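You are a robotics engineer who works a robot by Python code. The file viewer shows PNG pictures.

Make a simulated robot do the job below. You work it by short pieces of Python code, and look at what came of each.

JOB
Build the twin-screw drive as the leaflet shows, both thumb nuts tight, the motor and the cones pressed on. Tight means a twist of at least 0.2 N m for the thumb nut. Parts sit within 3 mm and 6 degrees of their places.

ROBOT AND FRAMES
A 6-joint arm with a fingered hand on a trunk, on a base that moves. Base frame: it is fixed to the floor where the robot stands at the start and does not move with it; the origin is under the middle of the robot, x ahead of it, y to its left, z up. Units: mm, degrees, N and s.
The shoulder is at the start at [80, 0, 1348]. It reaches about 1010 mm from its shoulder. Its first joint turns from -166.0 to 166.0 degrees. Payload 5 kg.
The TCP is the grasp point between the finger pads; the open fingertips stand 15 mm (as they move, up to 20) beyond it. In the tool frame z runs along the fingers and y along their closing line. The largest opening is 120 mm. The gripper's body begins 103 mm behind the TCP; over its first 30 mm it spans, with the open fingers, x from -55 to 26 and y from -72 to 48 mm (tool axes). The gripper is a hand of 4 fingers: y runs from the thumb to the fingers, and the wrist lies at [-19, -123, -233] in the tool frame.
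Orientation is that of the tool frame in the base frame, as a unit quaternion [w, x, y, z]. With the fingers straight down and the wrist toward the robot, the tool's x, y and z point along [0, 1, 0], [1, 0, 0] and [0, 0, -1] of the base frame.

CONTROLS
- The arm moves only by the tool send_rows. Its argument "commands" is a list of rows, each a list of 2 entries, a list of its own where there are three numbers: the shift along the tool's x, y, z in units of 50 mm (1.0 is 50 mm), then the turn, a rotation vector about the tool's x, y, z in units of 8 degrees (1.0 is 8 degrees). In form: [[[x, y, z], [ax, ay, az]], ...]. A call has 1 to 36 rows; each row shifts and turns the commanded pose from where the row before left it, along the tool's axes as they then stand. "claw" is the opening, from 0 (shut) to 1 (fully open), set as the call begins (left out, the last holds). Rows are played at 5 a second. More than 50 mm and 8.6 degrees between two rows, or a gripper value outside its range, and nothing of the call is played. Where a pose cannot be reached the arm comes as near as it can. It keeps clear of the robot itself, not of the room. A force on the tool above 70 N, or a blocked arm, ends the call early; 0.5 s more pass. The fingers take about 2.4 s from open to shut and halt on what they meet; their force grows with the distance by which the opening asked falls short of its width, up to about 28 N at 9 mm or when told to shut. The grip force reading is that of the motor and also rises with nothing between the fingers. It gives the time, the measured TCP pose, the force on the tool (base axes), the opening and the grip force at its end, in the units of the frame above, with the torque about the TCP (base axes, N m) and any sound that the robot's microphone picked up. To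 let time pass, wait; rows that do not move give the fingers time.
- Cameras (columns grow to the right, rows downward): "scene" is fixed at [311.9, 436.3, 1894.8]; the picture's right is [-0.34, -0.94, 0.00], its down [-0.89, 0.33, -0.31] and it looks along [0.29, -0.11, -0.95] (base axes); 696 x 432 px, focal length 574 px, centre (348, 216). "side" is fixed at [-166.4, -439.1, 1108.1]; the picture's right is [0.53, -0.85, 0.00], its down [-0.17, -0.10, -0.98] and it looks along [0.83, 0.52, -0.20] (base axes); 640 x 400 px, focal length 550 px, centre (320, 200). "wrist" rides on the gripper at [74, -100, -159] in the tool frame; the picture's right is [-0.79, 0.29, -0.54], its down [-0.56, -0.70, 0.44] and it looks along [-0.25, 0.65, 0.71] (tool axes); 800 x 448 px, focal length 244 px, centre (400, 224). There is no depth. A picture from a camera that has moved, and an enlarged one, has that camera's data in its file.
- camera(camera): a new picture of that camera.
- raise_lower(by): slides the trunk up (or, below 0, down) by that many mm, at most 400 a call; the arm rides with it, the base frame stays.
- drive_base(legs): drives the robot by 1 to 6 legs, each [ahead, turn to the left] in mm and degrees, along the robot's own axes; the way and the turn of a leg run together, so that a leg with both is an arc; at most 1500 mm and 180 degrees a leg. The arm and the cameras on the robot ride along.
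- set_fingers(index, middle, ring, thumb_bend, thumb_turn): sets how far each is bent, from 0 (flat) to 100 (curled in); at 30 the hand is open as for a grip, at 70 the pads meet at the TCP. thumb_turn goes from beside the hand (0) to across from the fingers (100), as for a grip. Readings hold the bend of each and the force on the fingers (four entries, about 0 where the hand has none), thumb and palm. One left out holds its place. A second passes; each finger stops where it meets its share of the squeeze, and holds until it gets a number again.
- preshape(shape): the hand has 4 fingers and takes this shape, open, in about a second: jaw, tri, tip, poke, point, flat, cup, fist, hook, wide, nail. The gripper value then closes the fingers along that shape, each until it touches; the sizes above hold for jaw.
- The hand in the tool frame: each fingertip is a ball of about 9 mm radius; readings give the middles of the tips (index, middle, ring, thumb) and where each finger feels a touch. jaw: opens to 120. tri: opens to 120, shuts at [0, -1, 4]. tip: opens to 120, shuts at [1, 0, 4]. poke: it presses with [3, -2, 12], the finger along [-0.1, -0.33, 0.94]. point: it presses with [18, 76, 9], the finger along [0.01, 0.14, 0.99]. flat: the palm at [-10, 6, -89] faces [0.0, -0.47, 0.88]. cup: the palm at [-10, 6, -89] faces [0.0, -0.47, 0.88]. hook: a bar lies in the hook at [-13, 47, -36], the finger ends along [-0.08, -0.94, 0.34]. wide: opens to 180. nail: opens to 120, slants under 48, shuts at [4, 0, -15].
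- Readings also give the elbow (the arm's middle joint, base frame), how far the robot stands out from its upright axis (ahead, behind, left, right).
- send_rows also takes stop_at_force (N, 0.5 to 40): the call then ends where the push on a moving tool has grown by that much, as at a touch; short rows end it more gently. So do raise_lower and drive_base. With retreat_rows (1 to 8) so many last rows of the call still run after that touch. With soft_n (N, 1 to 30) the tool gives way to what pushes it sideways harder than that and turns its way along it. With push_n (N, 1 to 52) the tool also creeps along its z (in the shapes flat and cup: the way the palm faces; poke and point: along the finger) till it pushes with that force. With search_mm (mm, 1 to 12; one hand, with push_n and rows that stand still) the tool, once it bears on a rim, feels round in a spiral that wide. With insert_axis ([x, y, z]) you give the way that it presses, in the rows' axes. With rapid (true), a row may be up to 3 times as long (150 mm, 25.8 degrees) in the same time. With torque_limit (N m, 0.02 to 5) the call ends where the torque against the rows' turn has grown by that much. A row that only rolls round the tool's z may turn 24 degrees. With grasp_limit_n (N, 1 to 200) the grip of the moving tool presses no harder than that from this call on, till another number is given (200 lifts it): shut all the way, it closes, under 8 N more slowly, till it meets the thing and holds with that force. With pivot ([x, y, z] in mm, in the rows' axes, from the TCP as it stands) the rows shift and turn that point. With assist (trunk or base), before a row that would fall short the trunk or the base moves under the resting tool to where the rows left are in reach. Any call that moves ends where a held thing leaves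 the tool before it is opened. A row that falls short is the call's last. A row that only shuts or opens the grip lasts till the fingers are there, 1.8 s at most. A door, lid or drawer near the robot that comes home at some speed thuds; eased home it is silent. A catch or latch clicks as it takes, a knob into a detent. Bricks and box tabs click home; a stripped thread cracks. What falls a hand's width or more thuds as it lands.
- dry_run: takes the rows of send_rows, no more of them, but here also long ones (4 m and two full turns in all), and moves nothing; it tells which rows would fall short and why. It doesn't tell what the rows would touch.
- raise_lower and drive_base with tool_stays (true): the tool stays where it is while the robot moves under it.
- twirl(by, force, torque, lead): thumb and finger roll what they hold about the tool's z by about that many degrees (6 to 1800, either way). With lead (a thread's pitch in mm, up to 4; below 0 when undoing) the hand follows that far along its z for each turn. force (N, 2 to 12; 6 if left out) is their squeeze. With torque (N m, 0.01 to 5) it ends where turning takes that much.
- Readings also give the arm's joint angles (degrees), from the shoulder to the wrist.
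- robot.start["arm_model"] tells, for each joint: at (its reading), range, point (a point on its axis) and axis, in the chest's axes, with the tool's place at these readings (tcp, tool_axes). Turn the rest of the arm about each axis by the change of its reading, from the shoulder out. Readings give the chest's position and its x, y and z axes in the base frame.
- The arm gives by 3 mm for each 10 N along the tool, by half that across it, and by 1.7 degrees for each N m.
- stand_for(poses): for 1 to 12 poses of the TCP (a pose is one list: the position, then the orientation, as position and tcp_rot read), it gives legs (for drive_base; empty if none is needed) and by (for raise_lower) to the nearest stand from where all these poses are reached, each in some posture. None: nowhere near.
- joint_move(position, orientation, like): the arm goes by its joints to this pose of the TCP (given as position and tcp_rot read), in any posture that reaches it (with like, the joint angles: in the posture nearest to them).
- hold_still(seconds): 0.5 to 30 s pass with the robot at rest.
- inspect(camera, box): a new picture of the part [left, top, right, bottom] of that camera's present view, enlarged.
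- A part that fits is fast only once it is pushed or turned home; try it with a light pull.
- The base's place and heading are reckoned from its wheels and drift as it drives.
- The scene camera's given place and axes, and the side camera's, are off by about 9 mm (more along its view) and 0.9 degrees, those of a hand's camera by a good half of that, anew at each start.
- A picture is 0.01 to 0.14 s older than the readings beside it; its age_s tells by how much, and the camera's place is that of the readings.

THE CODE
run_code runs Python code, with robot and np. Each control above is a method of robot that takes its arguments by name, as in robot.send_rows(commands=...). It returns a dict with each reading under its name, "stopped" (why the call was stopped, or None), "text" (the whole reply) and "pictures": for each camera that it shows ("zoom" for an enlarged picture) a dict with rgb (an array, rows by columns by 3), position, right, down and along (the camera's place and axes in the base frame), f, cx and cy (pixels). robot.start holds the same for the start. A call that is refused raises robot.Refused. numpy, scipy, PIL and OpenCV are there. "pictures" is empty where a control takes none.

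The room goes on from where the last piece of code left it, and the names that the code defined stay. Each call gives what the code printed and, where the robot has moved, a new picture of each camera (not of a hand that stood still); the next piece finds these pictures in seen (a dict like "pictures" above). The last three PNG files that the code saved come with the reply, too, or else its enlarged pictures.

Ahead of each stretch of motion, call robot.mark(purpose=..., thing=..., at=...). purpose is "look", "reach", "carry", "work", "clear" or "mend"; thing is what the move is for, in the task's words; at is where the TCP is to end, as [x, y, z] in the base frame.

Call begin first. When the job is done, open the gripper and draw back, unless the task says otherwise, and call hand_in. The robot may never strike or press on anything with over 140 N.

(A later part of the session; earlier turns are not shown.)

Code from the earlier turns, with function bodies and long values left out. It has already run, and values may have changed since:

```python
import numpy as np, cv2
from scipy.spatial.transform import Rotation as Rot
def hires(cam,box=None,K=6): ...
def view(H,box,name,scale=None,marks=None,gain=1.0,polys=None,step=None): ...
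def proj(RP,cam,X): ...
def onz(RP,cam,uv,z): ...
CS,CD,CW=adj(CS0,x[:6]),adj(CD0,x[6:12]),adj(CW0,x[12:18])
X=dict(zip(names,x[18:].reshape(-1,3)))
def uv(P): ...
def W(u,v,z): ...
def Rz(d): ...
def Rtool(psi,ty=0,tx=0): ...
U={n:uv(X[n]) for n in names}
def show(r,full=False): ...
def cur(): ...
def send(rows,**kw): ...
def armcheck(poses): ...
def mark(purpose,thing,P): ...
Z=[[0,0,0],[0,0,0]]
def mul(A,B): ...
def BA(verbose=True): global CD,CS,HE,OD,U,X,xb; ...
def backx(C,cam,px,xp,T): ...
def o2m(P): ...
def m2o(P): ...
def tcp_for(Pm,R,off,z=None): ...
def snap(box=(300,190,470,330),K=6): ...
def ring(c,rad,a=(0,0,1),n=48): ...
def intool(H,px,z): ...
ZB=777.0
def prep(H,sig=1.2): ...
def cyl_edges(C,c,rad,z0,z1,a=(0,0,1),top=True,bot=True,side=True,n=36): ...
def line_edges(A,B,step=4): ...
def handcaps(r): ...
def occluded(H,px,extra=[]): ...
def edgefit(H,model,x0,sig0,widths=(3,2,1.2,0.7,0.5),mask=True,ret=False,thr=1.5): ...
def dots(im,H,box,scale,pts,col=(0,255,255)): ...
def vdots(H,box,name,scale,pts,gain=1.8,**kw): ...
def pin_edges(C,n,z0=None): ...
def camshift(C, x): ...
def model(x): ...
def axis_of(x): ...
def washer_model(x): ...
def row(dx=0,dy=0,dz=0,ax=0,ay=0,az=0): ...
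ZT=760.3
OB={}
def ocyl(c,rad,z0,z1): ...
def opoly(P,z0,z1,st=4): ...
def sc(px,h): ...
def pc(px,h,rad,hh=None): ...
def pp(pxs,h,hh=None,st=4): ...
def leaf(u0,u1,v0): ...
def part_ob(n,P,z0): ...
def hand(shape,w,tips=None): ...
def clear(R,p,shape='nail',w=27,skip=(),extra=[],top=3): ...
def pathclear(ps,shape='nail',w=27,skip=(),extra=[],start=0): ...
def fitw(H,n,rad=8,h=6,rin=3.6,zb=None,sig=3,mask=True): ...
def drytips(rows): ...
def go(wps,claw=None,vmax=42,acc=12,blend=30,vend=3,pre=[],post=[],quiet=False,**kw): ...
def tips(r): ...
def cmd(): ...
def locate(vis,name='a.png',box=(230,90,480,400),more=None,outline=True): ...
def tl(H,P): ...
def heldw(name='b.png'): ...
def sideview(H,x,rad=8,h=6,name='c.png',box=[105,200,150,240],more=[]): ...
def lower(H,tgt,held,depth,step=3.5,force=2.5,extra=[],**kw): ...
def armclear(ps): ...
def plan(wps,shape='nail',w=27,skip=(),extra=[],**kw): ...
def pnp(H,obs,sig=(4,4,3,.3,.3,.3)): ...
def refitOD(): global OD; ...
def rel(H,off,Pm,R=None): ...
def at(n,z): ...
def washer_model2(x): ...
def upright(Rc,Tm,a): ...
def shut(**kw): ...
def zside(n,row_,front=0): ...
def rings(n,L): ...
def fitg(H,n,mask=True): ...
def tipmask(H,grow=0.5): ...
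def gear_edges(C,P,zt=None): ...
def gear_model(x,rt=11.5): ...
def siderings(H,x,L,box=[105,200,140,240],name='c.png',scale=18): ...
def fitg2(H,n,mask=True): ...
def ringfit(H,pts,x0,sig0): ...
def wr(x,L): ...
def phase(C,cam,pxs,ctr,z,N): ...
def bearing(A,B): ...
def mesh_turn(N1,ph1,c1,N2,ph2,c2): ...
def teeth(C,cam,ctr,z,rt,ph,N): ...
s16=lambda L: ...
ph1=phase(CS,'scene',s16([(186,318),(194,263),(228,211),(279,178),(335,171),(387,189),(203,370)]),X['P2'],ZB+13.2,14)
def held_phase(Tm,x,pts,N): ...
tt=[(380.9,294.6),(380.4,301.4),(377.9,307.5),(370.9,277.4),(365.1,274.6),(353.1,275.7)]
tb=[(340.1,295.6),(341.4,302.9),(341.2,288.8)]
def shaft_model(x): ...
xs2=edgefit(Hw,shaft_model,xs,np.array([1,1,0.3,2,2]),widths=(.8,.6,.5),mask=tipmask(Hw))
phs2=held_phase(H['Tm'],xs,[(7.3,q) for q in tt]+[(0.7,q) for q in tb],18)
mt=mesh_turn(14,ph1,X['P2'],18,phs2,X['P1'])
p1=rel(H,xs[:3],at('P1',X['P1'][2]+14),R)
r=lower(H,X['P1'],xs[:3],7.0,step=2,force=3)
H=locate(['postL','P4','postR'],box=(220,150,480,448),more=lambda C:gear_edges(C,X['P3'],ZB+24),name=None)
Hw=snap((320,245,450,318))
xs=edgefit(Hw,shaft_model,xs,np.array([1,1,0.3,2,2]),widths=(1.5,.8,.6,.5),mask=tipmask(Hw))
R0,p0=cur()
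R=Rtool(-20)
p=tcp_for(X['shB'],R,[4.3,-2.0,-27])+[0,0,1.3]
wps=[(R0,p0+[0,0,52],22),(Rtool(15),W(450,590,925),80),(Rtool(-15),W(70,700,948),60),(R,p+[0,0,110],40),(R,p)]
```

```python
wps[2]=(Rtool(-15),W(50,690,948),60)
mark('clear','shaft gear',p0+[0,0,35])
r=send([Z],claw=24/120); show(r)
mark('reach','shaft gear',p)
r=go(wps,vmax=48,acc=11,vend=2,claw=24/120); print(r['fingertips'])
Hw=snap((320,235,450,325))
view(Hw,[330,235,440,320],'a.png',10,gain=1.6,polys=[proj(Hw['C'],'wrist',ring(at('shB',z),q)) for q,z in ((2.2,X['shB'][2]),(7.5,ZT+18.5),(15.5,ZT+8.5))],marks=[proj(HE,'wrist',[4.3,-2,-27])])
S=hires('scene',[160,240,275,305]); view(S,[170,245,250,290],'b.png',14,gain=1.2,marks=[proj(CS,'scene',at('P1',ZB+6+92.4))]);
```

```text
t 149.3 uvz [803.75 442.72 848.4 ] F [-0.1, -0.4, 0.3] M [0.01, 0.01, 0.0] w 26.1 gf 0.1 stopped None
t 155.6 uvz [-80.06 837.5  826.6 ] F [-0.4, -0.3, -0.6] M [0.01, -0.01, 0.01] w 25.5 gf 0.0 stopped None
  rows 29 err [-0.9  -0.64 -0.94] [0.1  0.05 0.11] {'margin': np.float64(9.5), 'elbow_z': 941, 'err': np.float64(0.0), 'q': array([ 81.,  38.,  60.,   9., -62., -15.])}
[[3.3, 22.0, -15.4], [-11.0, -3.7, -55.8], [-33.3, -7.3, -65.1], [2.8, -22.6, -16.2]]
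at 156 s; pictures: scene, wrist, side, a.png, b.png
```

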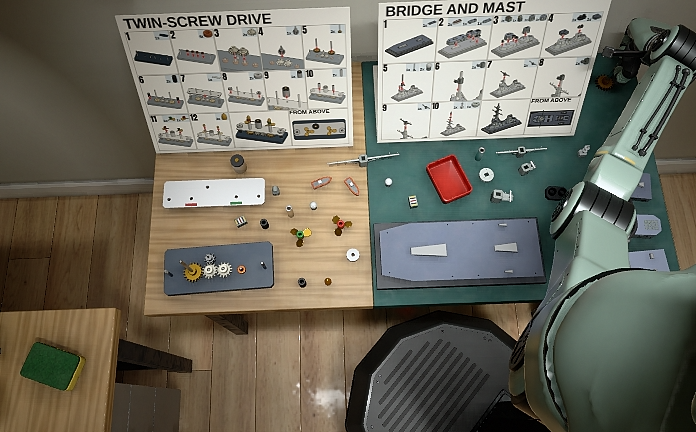

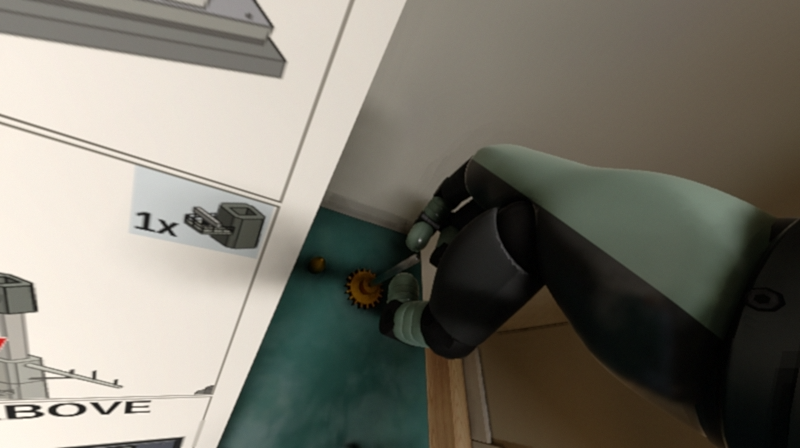

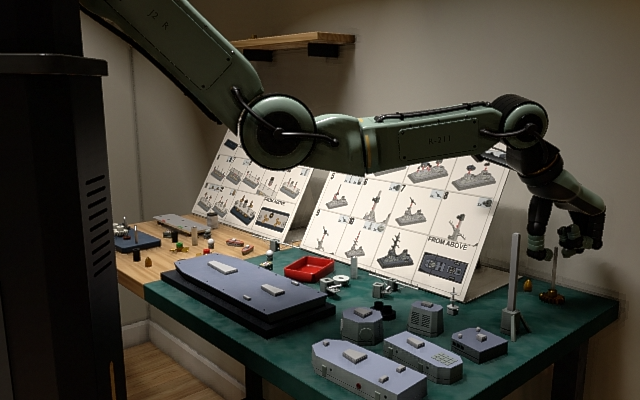

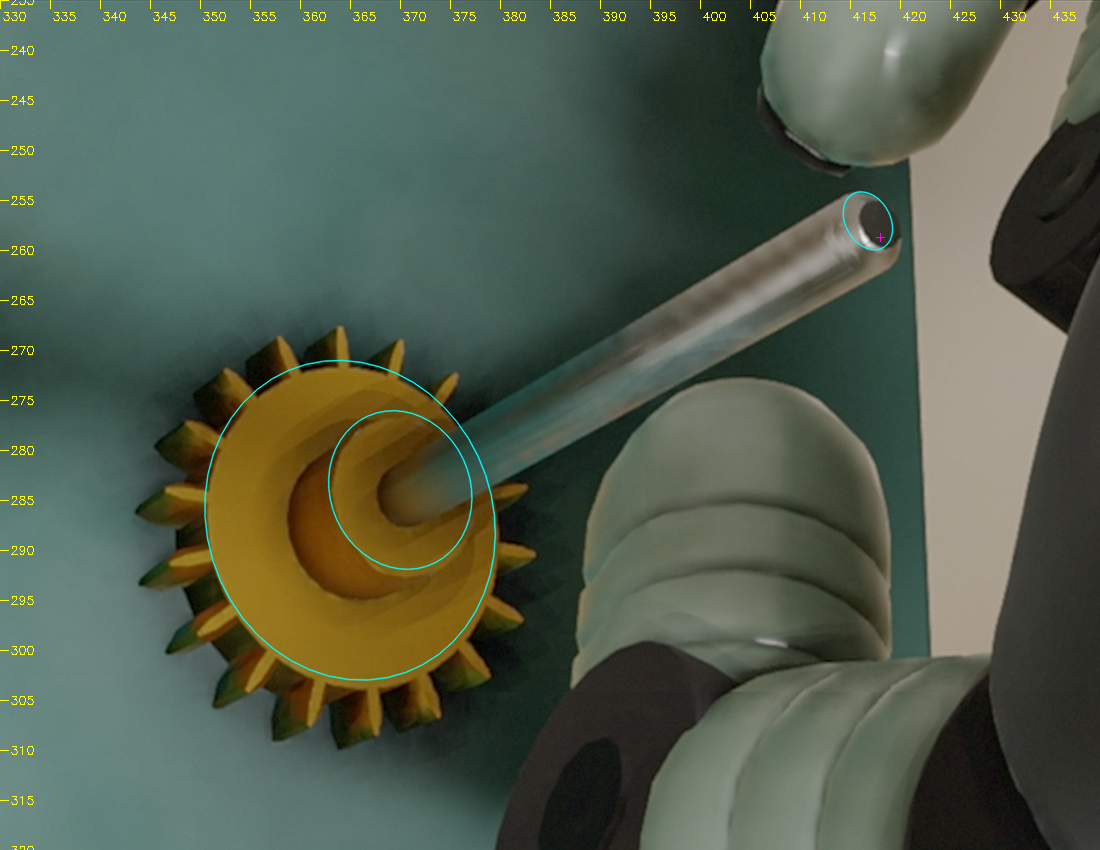

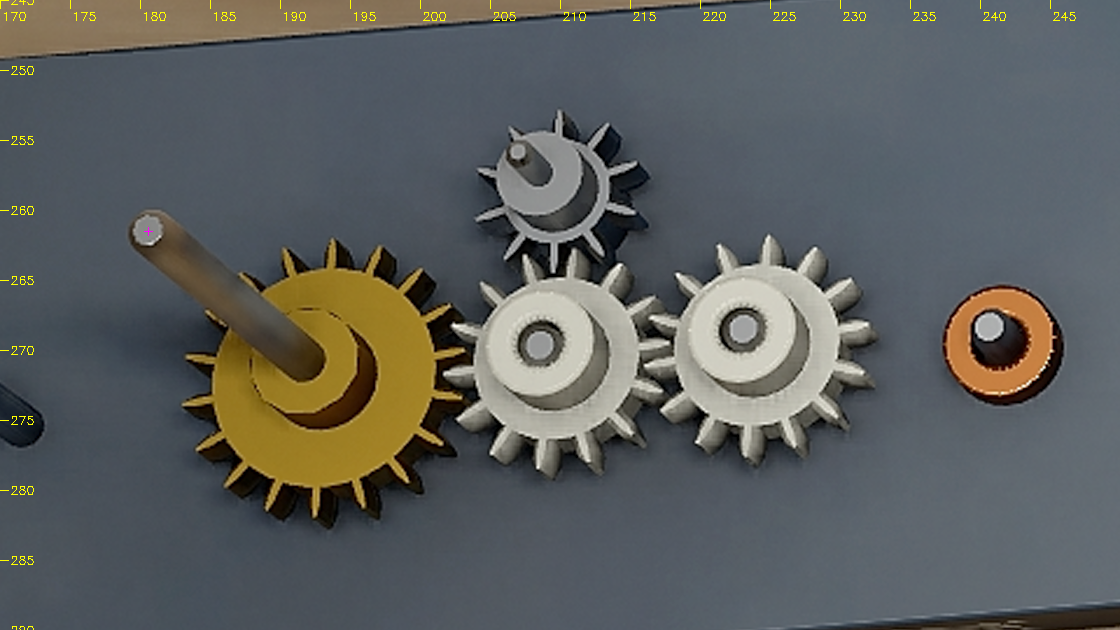

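```python
ph2=phase(CS,'scene',[(170+a/14,245+b/14) for a,b in [(769,236),(821,247),(857,277),(872,326),(720,246),(677,273)]],X['P3'],ZB+13.2,14)
c=onz(Hw['C'],'wrist',(417.8,257.6),X['shB'][2]); print(intool(Hw,(417.8,257.6),X['shB'][2]))
phs=phase(Hw['C'],'wrist',[(346.6,283.7),(346.9,291.6),(348.7,277.1),(352.5,271.8),(357.9,268.7),(364.1,267.6),(370.2,269),(382.8,283.7),(383.6,290.5)],c,ZT+7.8,18)
cand=[ps_ for ps_ in np.arange(10,60,0.5) if abs(mesh_turn(14,ph2,X['P3'],18,phs+ps_+20,X['P4']))<0.3]; print(cand)
r=shut(grasp_limit_n=12); del OB['shB']
psi=min(cand,key=lambda v:abs(v-28)); hb=[5,-9.5,65]
R0,p0=cur(); R=Rtool(psi,tx=0)@Rot.from_euler('x',-4.7,degrees=True).as_matrix(); print(R@axis_of([0,0,0,0,4.7]))
p=tcp_for(at('P4',X['P4'][2]+18),R,hb)
sext=[([5,-9,61],[5,-9,61.1],21),([4,-2,-27],[5,-9,60],3)]
wps=[(R0,p0+[0,0,110],40),(Rtool(-15),W(-25,715,950),45),(Rtool(0),W(250,620,925),80),(R,p+[0,0,38],30),(R,p)]
ps=plan(wps,'nail',w=6,skip=['P4'],extra=sext,vmax=42,acc=6,vend=1.5)
```

```text
teeth [4.  1.8 3.  2.2 4.5 4.8] r [15.3 15.9 16.3 16.  15.1 15.5]
[  4.76  -1.22 -27.  ]
  teeth [-7.1 -6.1 -6.6 -6.2 -5.9 -6.5 -6.7 -7.7 -7.9] r [20.  20.2 19.8 19.9 19.6 19.7 19.5 19.6 19.7]
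[np.float64(28.0), np.float64(48.0)]
t 157.5 uvz [-80.03 837.6  826.6 ] F [0.0, -1.1, -0.3] M [0.0, -0.01, 0.0] w 1.3 gf 12.3 stopped None
  tips [5.6, 6.4, -15.5] [2.9, -11.6, -16.7] touch [[5.2, 0.7, -15.0], -, -, [4.0, -5.6, -15.8]] ff [9.7, 0.0, 0.0, 0.0, 9.8, 0.1]
[-0. -0.  1.]
plan 33 {'margin': np.float64(4.3), 'elbow_z': 940, 'err': np.float64(0.0), 'q': array([-21.,   2., 121., -26., -89.,  33.])} 
  [(4.3, 'g2', 19, [710.0, 446.0, 873.0]), (7.2, 'wA', 19, [710.0, 446.0, 873.0]), (10.4, 'P3', 19, [710.0, 446.0, 873.0]), (13.2, 'base', 19, [710.0, 446.0, 873.0])] 
  arm (107.4, 'mast', [-80.0, 838.0, 833.0])
at 157 s; pictures: scene, wrist, side
```

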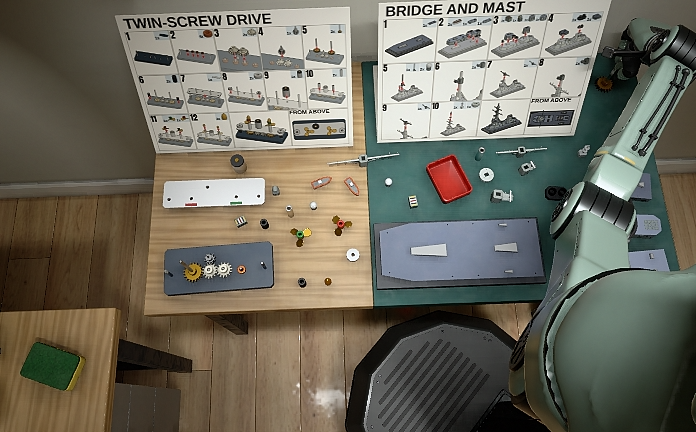

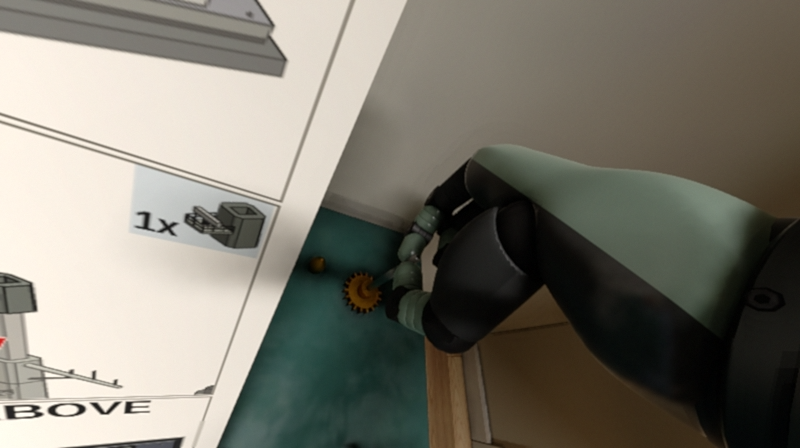

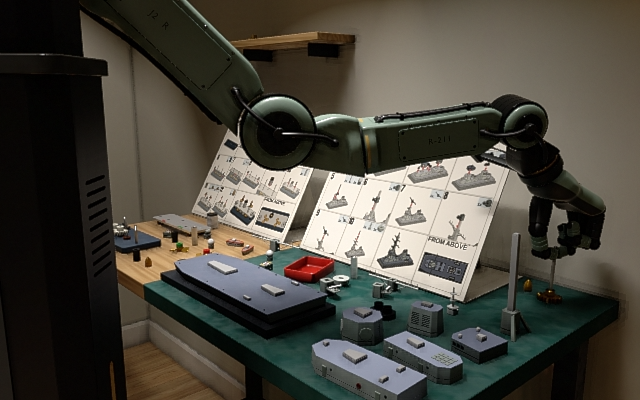

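```python
wps=[(R0,p0+[0,0,110],40),(Rtool(-15),W(-25,715,950),45),(Rtool(0),W(260,640,915),80),(R,p+[0,0,38],30),(R,p)]
ps=plan(wps,'nail',w=6,skip=['P4','g2','wA','P3','base','wB'],extra=sext,vmax=42,acc=6,vend=1.5)
mark('carry','shaft gear',p-[0,0,25])
r=go(wps,vmax=42,acc=6,vend=1.5); tips(r)
if not r['stopped']:
    H=locate(['postL'],box=(220,130,480,448),more=lambda C:gear_edges(C,X['P2'],ZB+24)+cyl_edges(C,at('P1',ZB+6),3,18,91,top=False,n=16)); print('pin in tool',tl(H,X['P4']))
    Hw=snap((320,245,450,318)); xs=edgefit(Hw,shaft_model,[5,-9.5,65.2,-0.5,4.7],np.array([3,3,0.5,2,2]),widths=(3,2,1.5,.8,.6,.5),mask=tipmask(Hw)); vdots(Hw,[335,250,430,318],'b.png',12,Hw['all'],gain=1.6)
    print('axis',H['Tm'][0]@axis_of(xs)*57.3); D=siderings(H,xs,[(19.9,0.7),(19.9,7.3),(7.5,18)],box=[112,205,142,240],scale=22)
```

```text
plan 33 {'margin': np.float64(6.8), 'elbow_z': 940, 'err': np.float64(0.0), 'q': array([-21.,   2., 121., -26., -89.,  33.])} 
  [(14.0, 'postR', 19, [670.0, 464.0, 911.0]), (23.8, 'coneB', 19, [-80.0, 838.0, 833.0]), (27.0, 'wall', 5, [-80.0, 838.0, 833.0]), (27.2, 'g1', 19, [710.0, 446.0, 873.0])] 
  arm (107.4, 'mast', [-80.0, 838.0, 833.0])
t 164.3 uvz [710.23 447.91 872.5 ] F [-0.8, -0.5, -0.6] M [-0.02, 0.0, -0.03] w 0.6 gf 11.4 stopped None
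  rows 33 err [ 1.63 -0.78 -0.34] [ 0.31 -0.07 -0.12] {'margin': np.float64(6.8), 'elbow_z': 940, 'err': np.float64(0.0), 'q': array([-21.,   2., 121., -26., -89.,  33.])}
  tips [5.6, 6.4, -15.5] [4.4, -12.8, -17.2] touch [[6.4, 1.2, -15.3], -, -, [5.5, -5.2, -15.8]] ff [8.9, 0.0, 0.1, 0.1, 9.3, 0.1]
  fit n=353/370 med 0.10 px x [ 0.32  0.18 -0.58 -0.13  0.    0.37] sd [0.08 0.04 0.09 0.02 0.05 0.02]
  true-cmd [-0.77  0.43  1.23 -0.07  0.16 -0.21]
pin in tool [  5.22 -12.4   81.68]
  fit n=161/224 med 0.06 px x [ 7.58 -8.81 64.01 -0.69  4.31] sd [0.14 0.2  0.4  0.17 0.27]
axis [-0.33 -0.94 57.29]
at 164 s; pictures: scene, wrist, side, a.png, b.png, c.png
```

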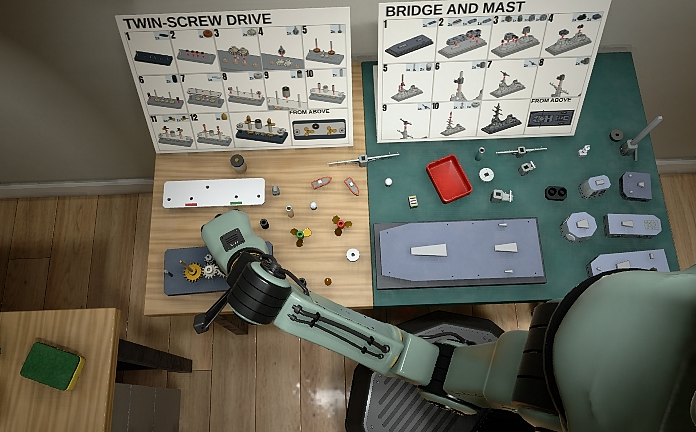

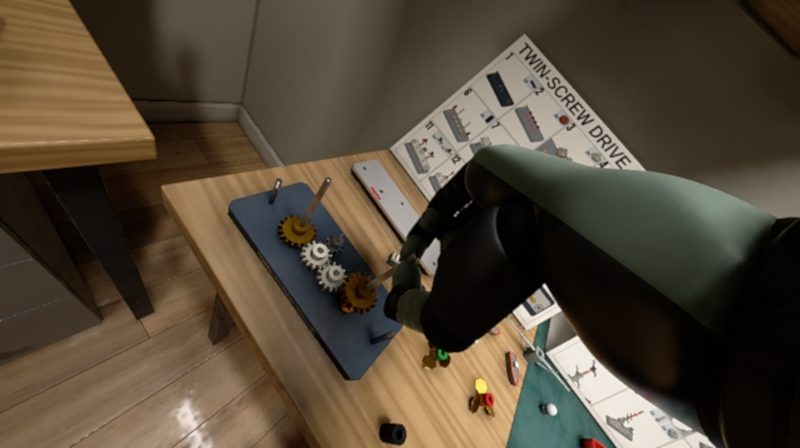

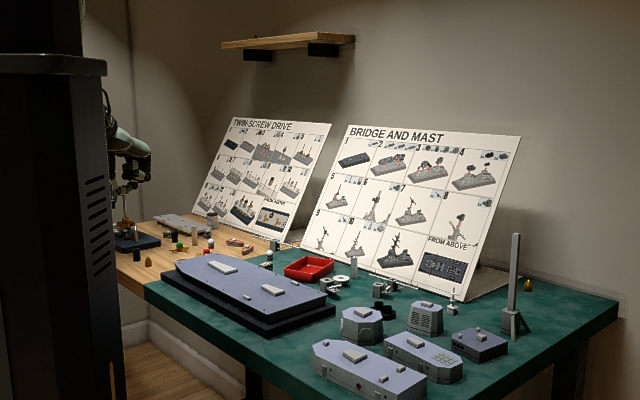

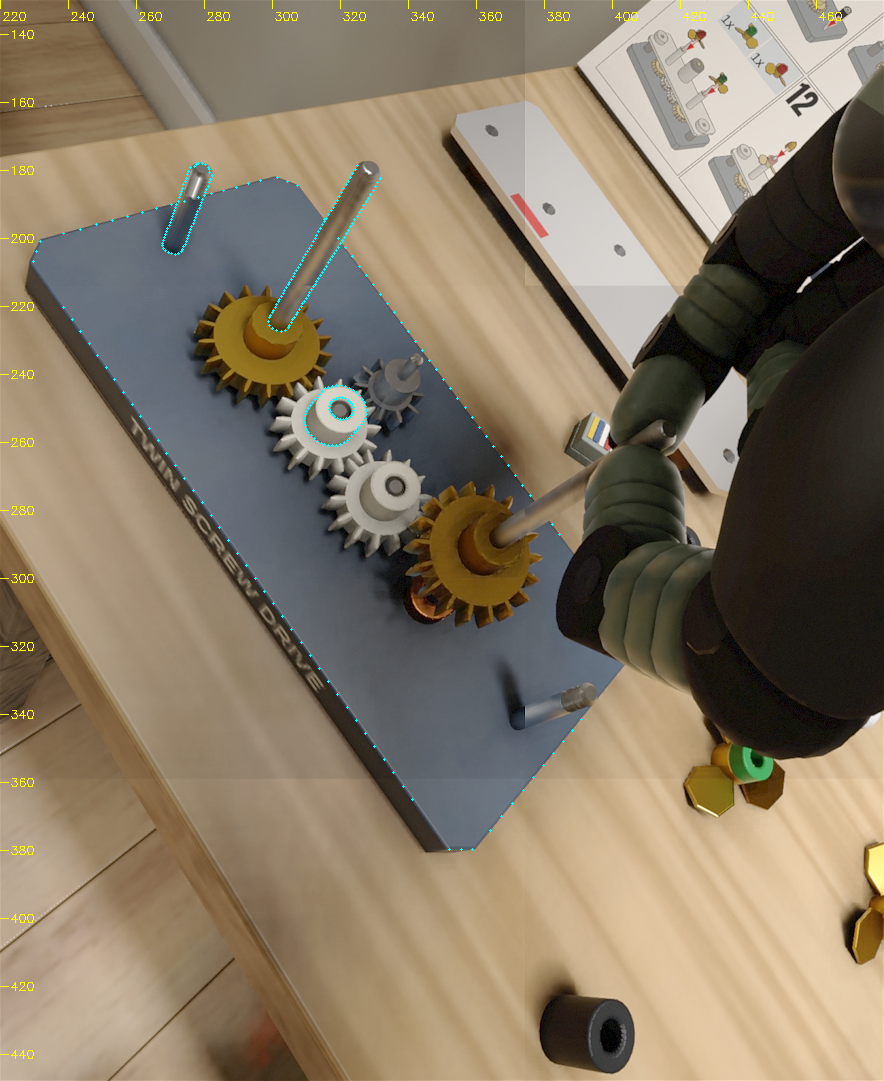

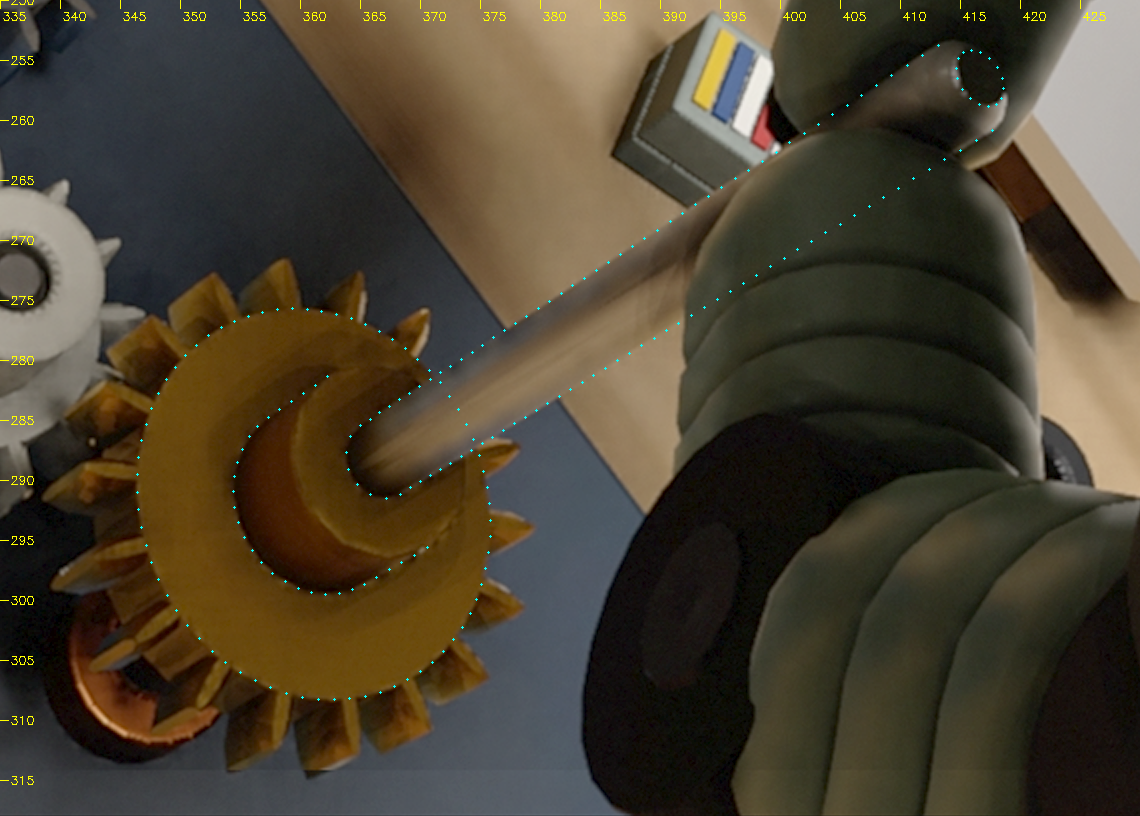

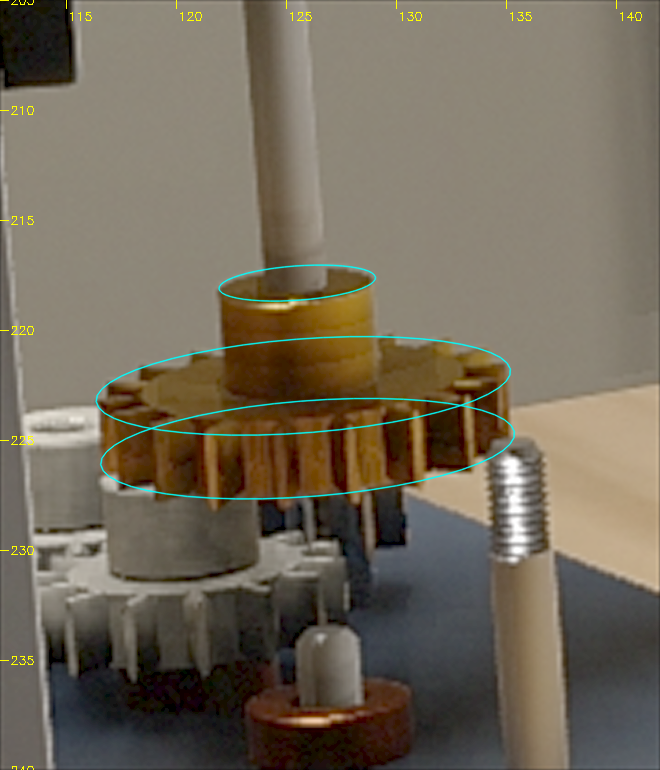

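```python
xs=np.array([7.4,-8.5,64.5,-0.6,4.2])
phs2=held_phase(H['Tm'],xs,[(7.3,q) for q in [(378.3,287.2),(379.6,294),(378.7,300.6),(375.7,306.4),(370.75,275.75),(365,272.6),(358.9,271.5),(352.9,272.7)]],18); mt=mesh_turn(14,ph2,X['P3'],18,phs2,X['P4']); print(mt)
R=Rz(mt)@upright(H['cmd'][0],H['Tm'],axis_of(xs)); p=rel(H,xs[:3],at('P4',X['P4'][2]+4.5),R); p1=rel(H,xs[:3],at('P4',X['P4'][2]+14),R)
r=go([(R,p1,5),(R,p)],vmax=12,acc=6,vend=2); tips(r)
vis=lambda C:gear_edges(C,X['P2'],ZB+24)+cyl_edges(C,at('P1',ZB+6),3,18,91,top=False,n=16)
H=locate(['postL','postR'],box=(220,130,480,448),more=vis,name=None); print('pin in tool',tl(H,X['P4']))
Hw=snap((320,245,450,318)); xs=edgefit(Hw,shaft_model,xs,np.array([1,1,0.1,2,2]),widths=(1.5,.8,.6,.5),mask=tipmask(Hw)); print('axis',H['Tm'][0]@axis_of(xs)*57.3)
r=lower(H,X['P4'],xs[:3],7.0,step=2,force=3)
H=locate(['postL','postR'],box=(220,130,480,448),more=vis,name=None)
Hw=snap((320,245,450,318)); xs=edgefit(Hw,shaft_model,xs,np.array([1,1,0.3,2,2]),widths=(1.5,.8,.6,.5),mask=tipmask(Hw))
print('gear bottom',uv(H['Tm'][1]+H['Tm'][0]@xs[:3]),U['P4'],'axis',H['Tm'][0]@axis_of(xs)*57.3); view(H,[305,240,410,330],'b.png',9,gain=1.6)
D=hires('side',[105,205,145,245]); view(D,[112,215,142,245],'c.png',22,gain=2.0);
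```

```text
teeth [3.4 3.7 4.3 4.6 3.1 2.8 2.2 1.8]
-2.065751100065692
t 165.3 uvz [708.69 445.67 859.1 ] F [1.1, -0.2, -0.5] M [0.0, 0.02, -0.03] w 0.6 gf 11.9 stopped None
  rows 3 err [-0.06 -0.31 -0.89] [-0.23  0.11  0.13] {'margin': np.float64(25.1), 'elbow_z': 943, 'err': np.float64(0.0), 'q': array([-22.,   2., 119., -27., -89.,  36.])}
  tips [5.6, 6.4, -15.5] [4.4, -12.8, -17.2] touch [[6.5, 0.9, -15.1], -, -, [5.9, -4.3, -16.6]] ff [8.9, 0.1, 0.1, 0.0, 9.3, 0.1]
  fit n=365/440 med 0.10 px x [ 0.3   0.17  0.59 -0.   -0.13  0.45] sd [0.06 0.03 0.09 0.02 0.05 0.02]
  true-cmd [ 0.13 -0.12  1.08 -0.1  -0.09 -0.52]
pin in tool [ 7.42 -8.34 69.04]
  fit n=166/224 med 0.07 px x [ 7.37 -8.54 64.46 -0.51  4.01] sd [0.06 0.08 0.13 0.14 0.22]
axis [-0.28  0.36 57.3 ]
  lateral [-0.02  0.54  0.04] gap 4.6 rows 7
t 167.0 uvz [709.   445.99 849.7 ] F [0.2, -0.2, -0.8] M [0.0, 0.01, -0.01] w 0.5 gf 11.7 stopped None
  tips [5.6, 6.4, -15.5] [3.0, -12.1, -17.0] touch [[5.1, 1.3, -15.4], -, -, [5.0, -5.5, -16.1]] ff [9.0, 0.0, 0.0, 0.0, 9.0, 0.0]
  went 9.4 of 11.6
  fit n=355/440 med 0.10 px x [ 0.66  0.35 -0.84 -0.01 -0.09  0.44] sd [0.06 0.03 0.08 0.02 0.05 0.03]
  true-cmd [ 0.49  0.16 -0.15 -0.07 -0.11 -0.53]
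  fit n=175/224 med 0.01 px x [ 7.18 -8.91 63.97 -0.66  4.23] sd [0.14 0.19 0.38 0.16 0.25]
gear bottom [717.14 438.1  783.57] [717.09 438.39 789.28] axis [-0.02  0.27 57.3 ]
at 167 s; pictures: scene, wrist, side, b.png, c.png
```

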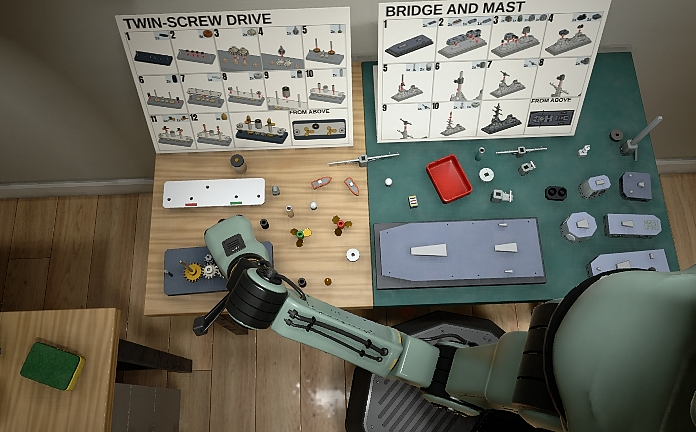

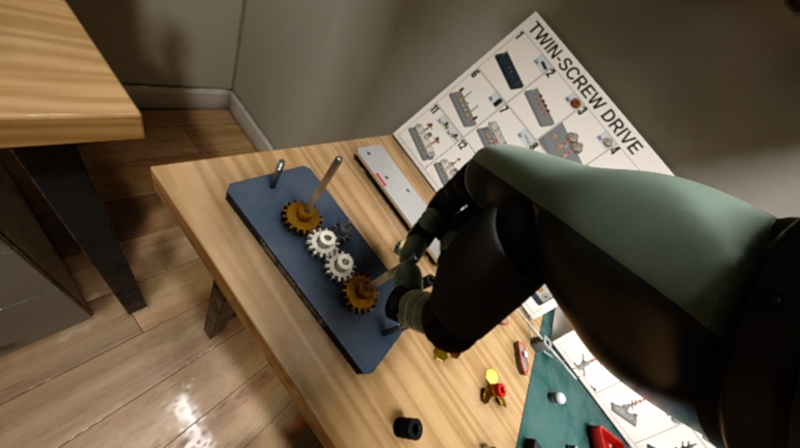

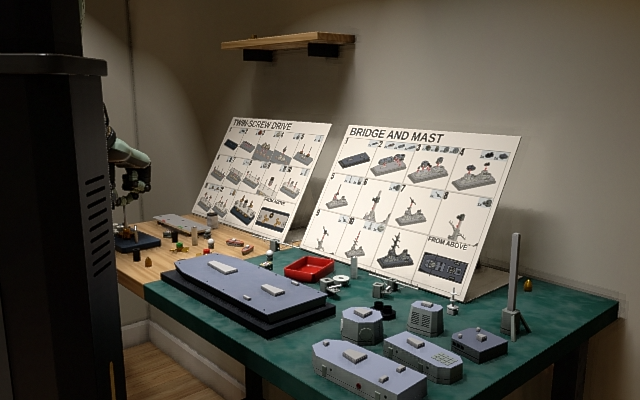

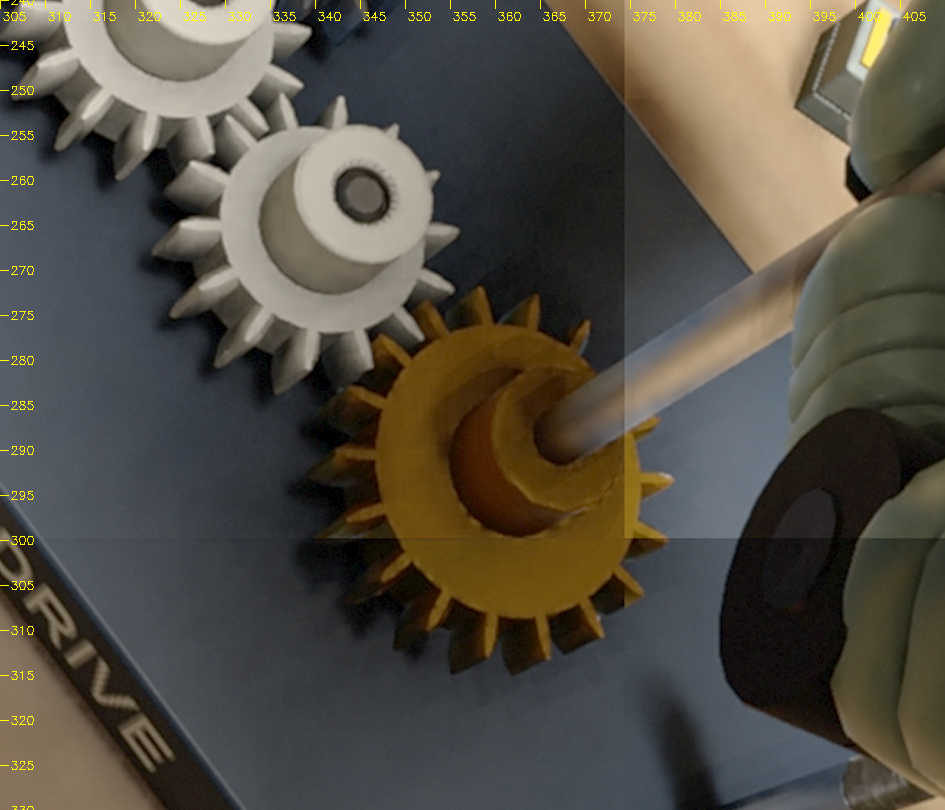

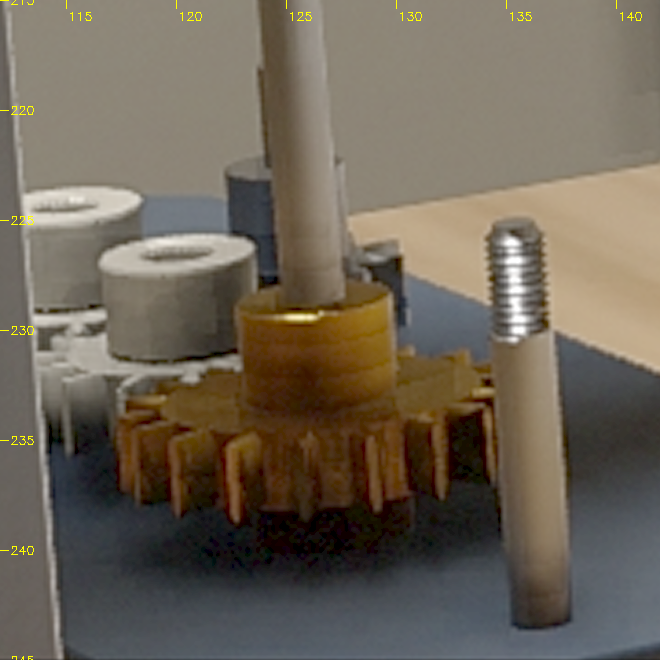

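```python
OB['shB']=part_ob('shA',X['P4'],ZB+6); refitOD()
def RT(psi,tx=0,ty=0): return Rtool(psi)@Rot.from_euler('xy',[tx,ty],degrees=True).as_matrix()
for n in ('spA','spB'):
    for psi in (-15,0,15,30,45,60,75,90):
        R=RT(psi,-3.5); p=tcp_for(X[n],R,[4,-2,-20]); print(n,psi,clear(R,p,'nail',24,skip=[n],top=3),armcheck([(R,p)])['margin'])
for n in ('postL','postR'):
    for psi in (0,15,30,45,60,75):
        R=RT(psi,-3.5); p=tcp_for(at(n,ZB+24.5),R,[4,-2.5,-20]); print(n,psi,clear(R,p,'nail',22,top=3),armcheck([(R,p)])['margin'])
```

```text
OD [-0.91  5.02 -0.07] [[ 0.37  0.08]
 [ 0.04  1.55]
 [-0.67 -0.58]
 [ 0.15  0.21]
 [-0.64 -0.11]
 [ 0.51  0.46]
 [ 0.02 -0.36]
 [-0.95 -0.42]
 [ 0.68 -0.35]
 [-0.24  0.09]
 [-0.41  0.28]
 [ 0.88 -0.67]
 [ 0.77 -0.47]
 [-0.02  0.65]
 [ 0.09 -0.64]
 [ 0.28  0.12]
 [-0.72  0.7 ]
 [-0.01 -0.06]
 [-0.14 -0.47]]
spA -15 [(-4.0, 'slA', 11), (-2.4, 'base', 0), (8.1, 'plate', 4)] 22.8
spA 0 [(-2.8, 'base', 0), (1.2, 'slA', 9), (3.4, 'plate', 4)] 32.2
spA 15 [(-2.4, 'base', 0), (3.0, 'plate', 4), (5.2, 'slA', 9)] 41.2
spA 30 [(1.4, 'base', 1), (4.7, 'plate', 4), (6.1, 'slA', 9)] 41.6
spA 45 [(7.4, 'slA', 9), (8.6, 'plate', 4), (10.7, 'base', 1)] 41.4
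spA 60 [(7.4, 'flag2', 3), (7.9, 'green', 1), (13.3, 'slA', 9)] 43.2
spA 75 [(3.8, 'flag2', 3), (7.5, 'green', 1), (15.7, 'slA', 1)] 43.1
spA 90 [(3.8, 'slA', 1), (4.9, 'flag2', 3), (10.9, 'green', 1)] 35.6
spB -15 [(20.1, 'coneA', 9), (33.6, 'green', 4), (45.0, 'base', 0)] 12.8
spB 0 [(21.8, 'coneA', 9), (31.5, 'green', 4), (47.4, 'base', 3)] 23.7
spB 15 [(22.7, 'coneA', 9), (32.9, 'green', 4), (38.8, 'base', 4)] 27.0
spB 30 [(24.2, 'coneA', 10), (30.0, 'base', 4), (33.6, 'postR', 5)] 24.8
spB 45 [(19.7, 'coneA', 0), (22.3, 'postR', 5), (22.6, 'base', 4)] 24.0
spB 60 [(10.7, 'coneA', 1), (15.3, 'postR', 5), (17.1, 'base', 4)] 24.7
spB 75 [(0.4, 'coneA', 1), (13.6, 'base', 4), (16.5, 'postR', 5)] 26.9
spB 90 [(-4.9, 'coneA', 1), (12.3, 'base', 4), (22.9, 'postR', 8)] 30.3
postL 0 [(-4.9, 'shA', 9), (1.2, 'postL', 6), (9.1, 'base', 0)] 25.4
postL 15 [(-5.8, 'shA', 10), (1.2, 'postL', 6), (9.1, 'base', 0)] 33.5
postL 30 [(-0.8, 'shA', 10), (1.3, 'postL', 6), (9.1, 'base', 0)] 41.4
postL 45 [(1.2, 'postL', 6), (4.5, 'shA', 0), (9.1, 'base', 0)] 47.8
postL 60 [(-0.8, 'shA', 0), (1.2, 'postL', 6), (9.0, 'base', 0)] 51.2
postL 75 [(-6.9, 'shA', 2), (1.3, 'postL', 6), (5.1, 'P1', 1)] 51.0
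postR 0 [(1.2, 'postR', 6), (9.0, 'base', 0), (19.7, 'shB', 0)] 22.4
postR 15 [(1.2, 'postR', 6), (9.1, 'base', 0), (17.6, 'shB', 3)] 32.4
postR 30 [(1.3, 'postR', 6), (9.1, 'base', 0), (11.9, 'shB', 3)] 31.9
postR 45 [(1.2, 'postR', 6), (6.3, 'shB', 3), (9.1, 'base', 0)] 30.8
postR 60 [(1.2, 'postR', 6), (1.3, 'shB', 3), (9.1, 'base', 0)] 31.4
postR 75 [(-1.9, 'shB', 3), (1.3, 'postR', 6), (9.4, 'base', 0)] 33.7
at 167 s; pictures: none, as the robot has not moved
```

```python
R0,p0=cur(); mark('clear','shaft gear',p0+[0,0,35])
r=send([Z],claw=24/120); show(r)
R=RT(52,-3.5); p=tcp_for(X['spA'],R,[4,-2,-20])+[0,0,1]
wps=[(R0,p0+[0,0,45],16),(R,p+[0,0,122],30),(R,p)]
ps=plan(wps,'nail',w=25,skip=['spA'],vmax=32,acc=9,vend=2)
```

```text
t 168.6 uvz [708.49 446.04 849.4 ] F [-0.4, -0.4, 0.5] M [-0.01, 0.01, 0.06] w 24.5 gf 0.0 stopped None
plan 13 {'margin': np.float64(22.3), 'elbow_z': 942, 'err': np.float64(0.0), 'q': array([  4.,  -0., 105.,   6., -65.,  -9.])} 
  [(7.9, 'shB', 0, [709.0, 446.0, 858.0]), (10.1, 'slA', 9, [670.0, 539.0, 766.0]), (10.2, 'green', 1, [670.0, 539.0, 766.0]), (10.6, 'flag2', 3, [670.0, 539.0, 766.0])] 
  arm (147.5, 'shB', [670.0, 539.0, 766.0])
at 169 s; pictures: scene, wrist, side
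```

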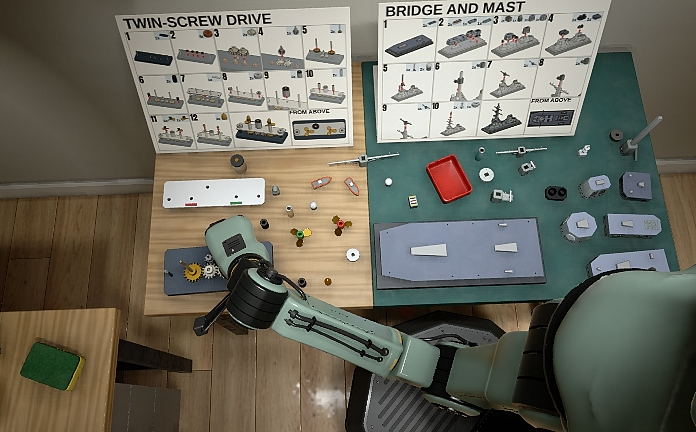

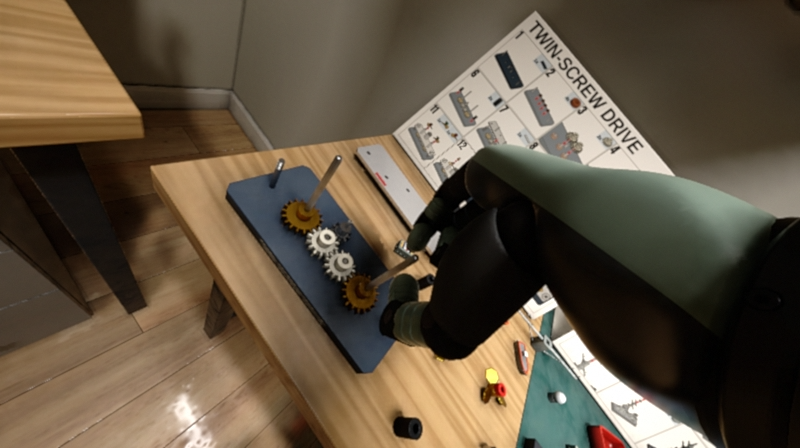

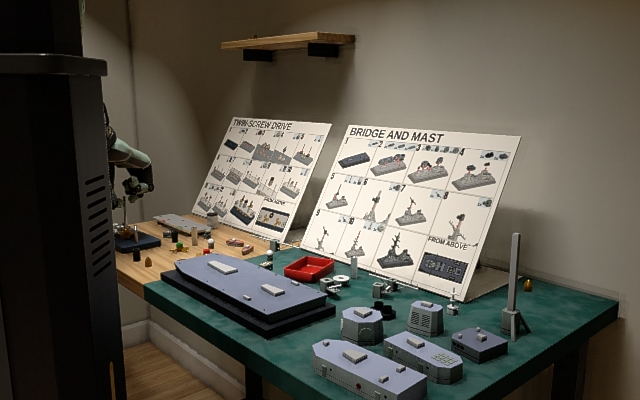

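```python
mark('reach','spacer',p)
r=go(wps,vmax=32,acc=9,vend=2)
def fitc(H,n,rad,h,rin,mask=True,ztop=None):
    zt=X[n][2] if ztop is None else ztop
    def model(x):
        c=[X[n][0]+x[0],X[n][1]+x[1],zt-h]; E=cyl_edges(H['C'],c,rad,0.3,h-0.3,top='far',n=50)
        if rin: E+=cyl_edges(H['C'],c,rin,h,h,bot=False,side=False,n=30)
        return H['C'],E
    x=edgefit(H,model,[0,0],np.array([3,3]),mask=mask,widths=(3,2,1.2,.7,.5)); T=mul(OD,H['T']); return T[0].T@(np.array([X[n][0]+x[0],X[n][1]+x[1],zt])-T[1])
Hw=snap((345,235,460,305)); w=fitc(Hw,'spA',7,24.5,3.6,tipmask(Hw)); print(w); vdots(Hw,[375,235,445,295],'a.png',11,Hw['all'],gain=2.2,marks=[proj(HE,'wrist',[4,-2,-20])])
```

```text
t 171.6 uvz [668.75 538.65 766.3 ] F [-0.4, 0.1, 0.3] M [0.01, -0.02, -0.03] w 24.5 gf 0.0 stopped None
  rows 13 err [-0.87 -0.97 -0.14] [ 0.32  0.12 -0.04] {'margin': np.float64(22.1), 'elbow_z': 942, 'err': np.float64(0.0), 'q': array([  4.,  -0., 105.,   6., -65.,  -9.])}
  fit n=75/110 med 0.17 px x [ 0.22 -0.69] sd [0.07 0.04]
[  4.31  -1.47 -19.73]
at 172 s; pictures: scene, wrist, side, a.png
```

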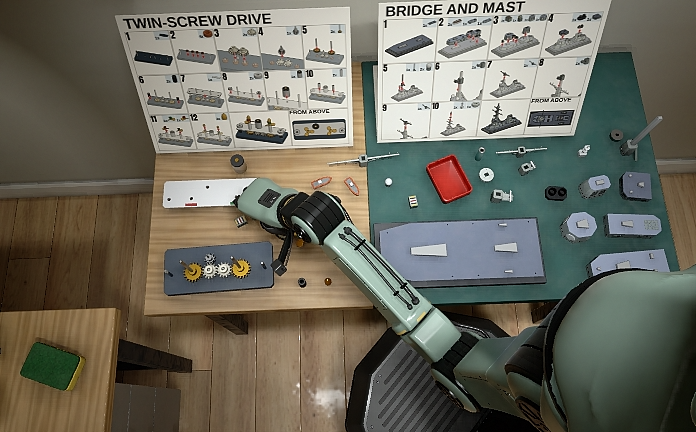

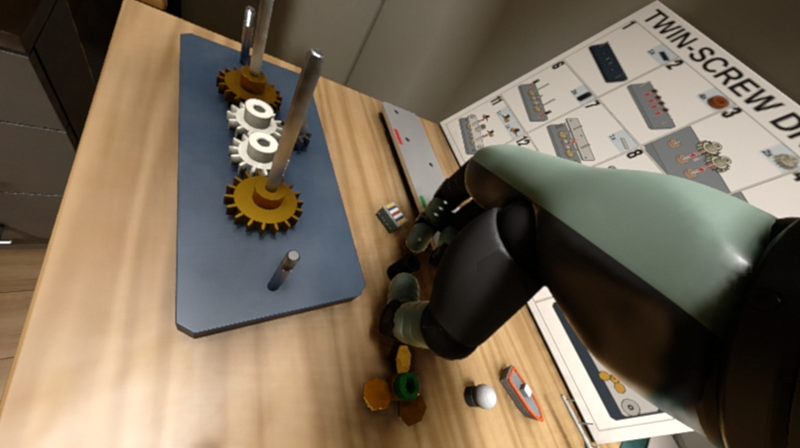

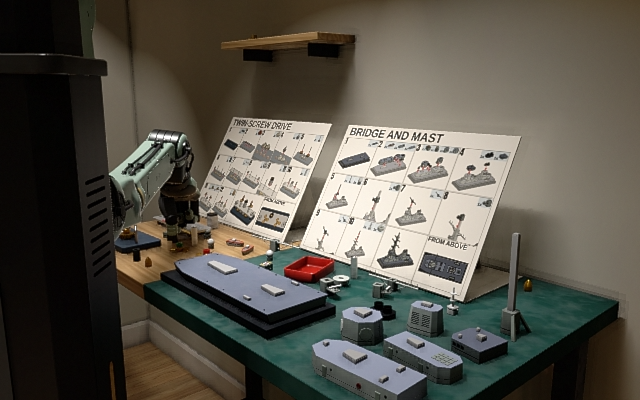

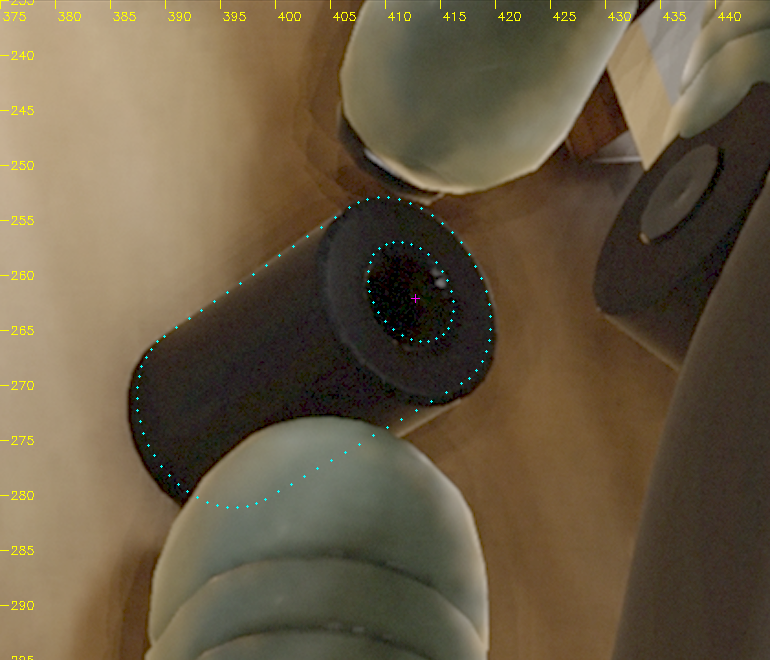

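```python
r=shut(grasp_limit_n=7); del OB['spA']
cext=[([4,-2.5,-14],[4,-3.5,0],7.5)]
R0,p0=cur(); R=RT(45,-3.5); p=tcp_for(at('postL',X['postL'][2]+8),R,[4,-3.7,4.5])+[0,0,1]
wps=[(R0,p0+[0,0,132],40),(R,p+[0,0,72],20),(R,p)]
ps=plan(wps,'nail',w=12,skip=['postL'],extra=cext,vmax=36,acc=8,vend=2)
mark('carry','spacer',p-[0,0,44])
if min(pathclear(ps,'nail',12,['postL'],cext))[0]>4:
    r=go(wps,vmax=36,acc=8,vend=2); tips(r)
    vis=lambda C:gear_edges(C,X['P2'],ZB+24)+gear_edges(C,X['P3'],ZB+24)+cyl_edges(C,at('P1',ZB+6),15.5,8,8,bot=False,side=False,n=40)
    H=locate(['postL'],box=(260,190,500,448),more=vis); print('post in tool',tl(H,X['postL']))
    def tube_model(rad,h,rin):
        def m(x):
            a=axis_of(x); return HE,cyl_edges(HE,x[:3],rad,0.3,h-0.3,a,top='far',n=60)+cyl_edges(HE,x[:3],rin,h,h,a,bot=False,side=False,n=30)
        return m
    Hw=snap((350,235,450,305)); xc=edgefit(Hw,tube_model(7.5,24.5,4),[4,-3.7,4.5,0,3.5],np.array([2,2,0.4,4,4]),widths=(3,2,1.2,.7,.5),mask=tipmask(Hw)); vdots(Hw,[375,245,430,295],'b.png',16,Hw['all'],gain=2.6)
```

```text
t 173.1 uvz [668.75 538.65 766.3 ] F [-0.2, 0.7, 0.3] M [0.02, 0.0, -0.01] w 9.0 gf 7.0 stopped None
  tips [4.4, 12.4, -14.7] [2.2, -16.8, -16.7] touch [[5.6, 5.1, -15.7], -, -, [3.8, -8.8, -17.0]] ff [4.8, 0.1, 0.1, 0.0, 4.8, 0.0]
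plan 16 {'margin': np.float64(27.1), 'elbow_z': 942, 'err': np.float64(0.0), 'q': array([-23.,  15.,  96., -17., -75.,  25.])} 
  [(9.8, 'shA', 9, [850.0, 439.0, 831.0]), (14.1, 'slA', 9, [669.0, 539.0, 774.0]), (18.3, 'flag2', 3, [669.0, 539.0, 774.0]), (19.1, 'green', 1, [669.0, 539.0, 774.0])] 
  arm (136.5, 'shB', [850.0, 439.0, 831.0])
t 176.8 uvz [848.7 438.7 830.9] F [0.1, -0.5, 0.0] M [-0.01, 0.0, -0.05] w 7.5 gf 7.4 stopped None
  rows 16 err [-0.47 -1.59  0.05] [-0.02 -0.01 -0.03] {'margin': np.float64(27.1), 'elbow_z': 942, 'err': np.float64(0.0), 'q': array([-23.,  15.,  96., -17., -75.,  25.])}
  tips [4.7, 11.3, -14.9] [2.2, -16.8, -16.7] touch [[3.5, 4.9, -14.8], -, -, [2.5, -9.2, -16.3]] ff [6.5, 0.1, 0.0, 0.0, 6.6, 0.0]
  fit n=289/382 med 0.10 px x [ 0.68  1.01 -0.99 -0.18  0.41  0.46] sd [0.11 0.04 0.14 0.08 0.07 0.06]
  true-cmd [-0.38 -0.28  0.6   0.38  0.09 -0.38]
post in tool [ 4.72 -4.23 12.44]
  fit n=55/120 med 0.02 px x [ 4.11 -4.49  4.57  0.81  4.69] sd [0.12 0.2  0.33 0.27 0.43]
at 177 s; pictures: scene, wrist, side, a.png, b.png
```

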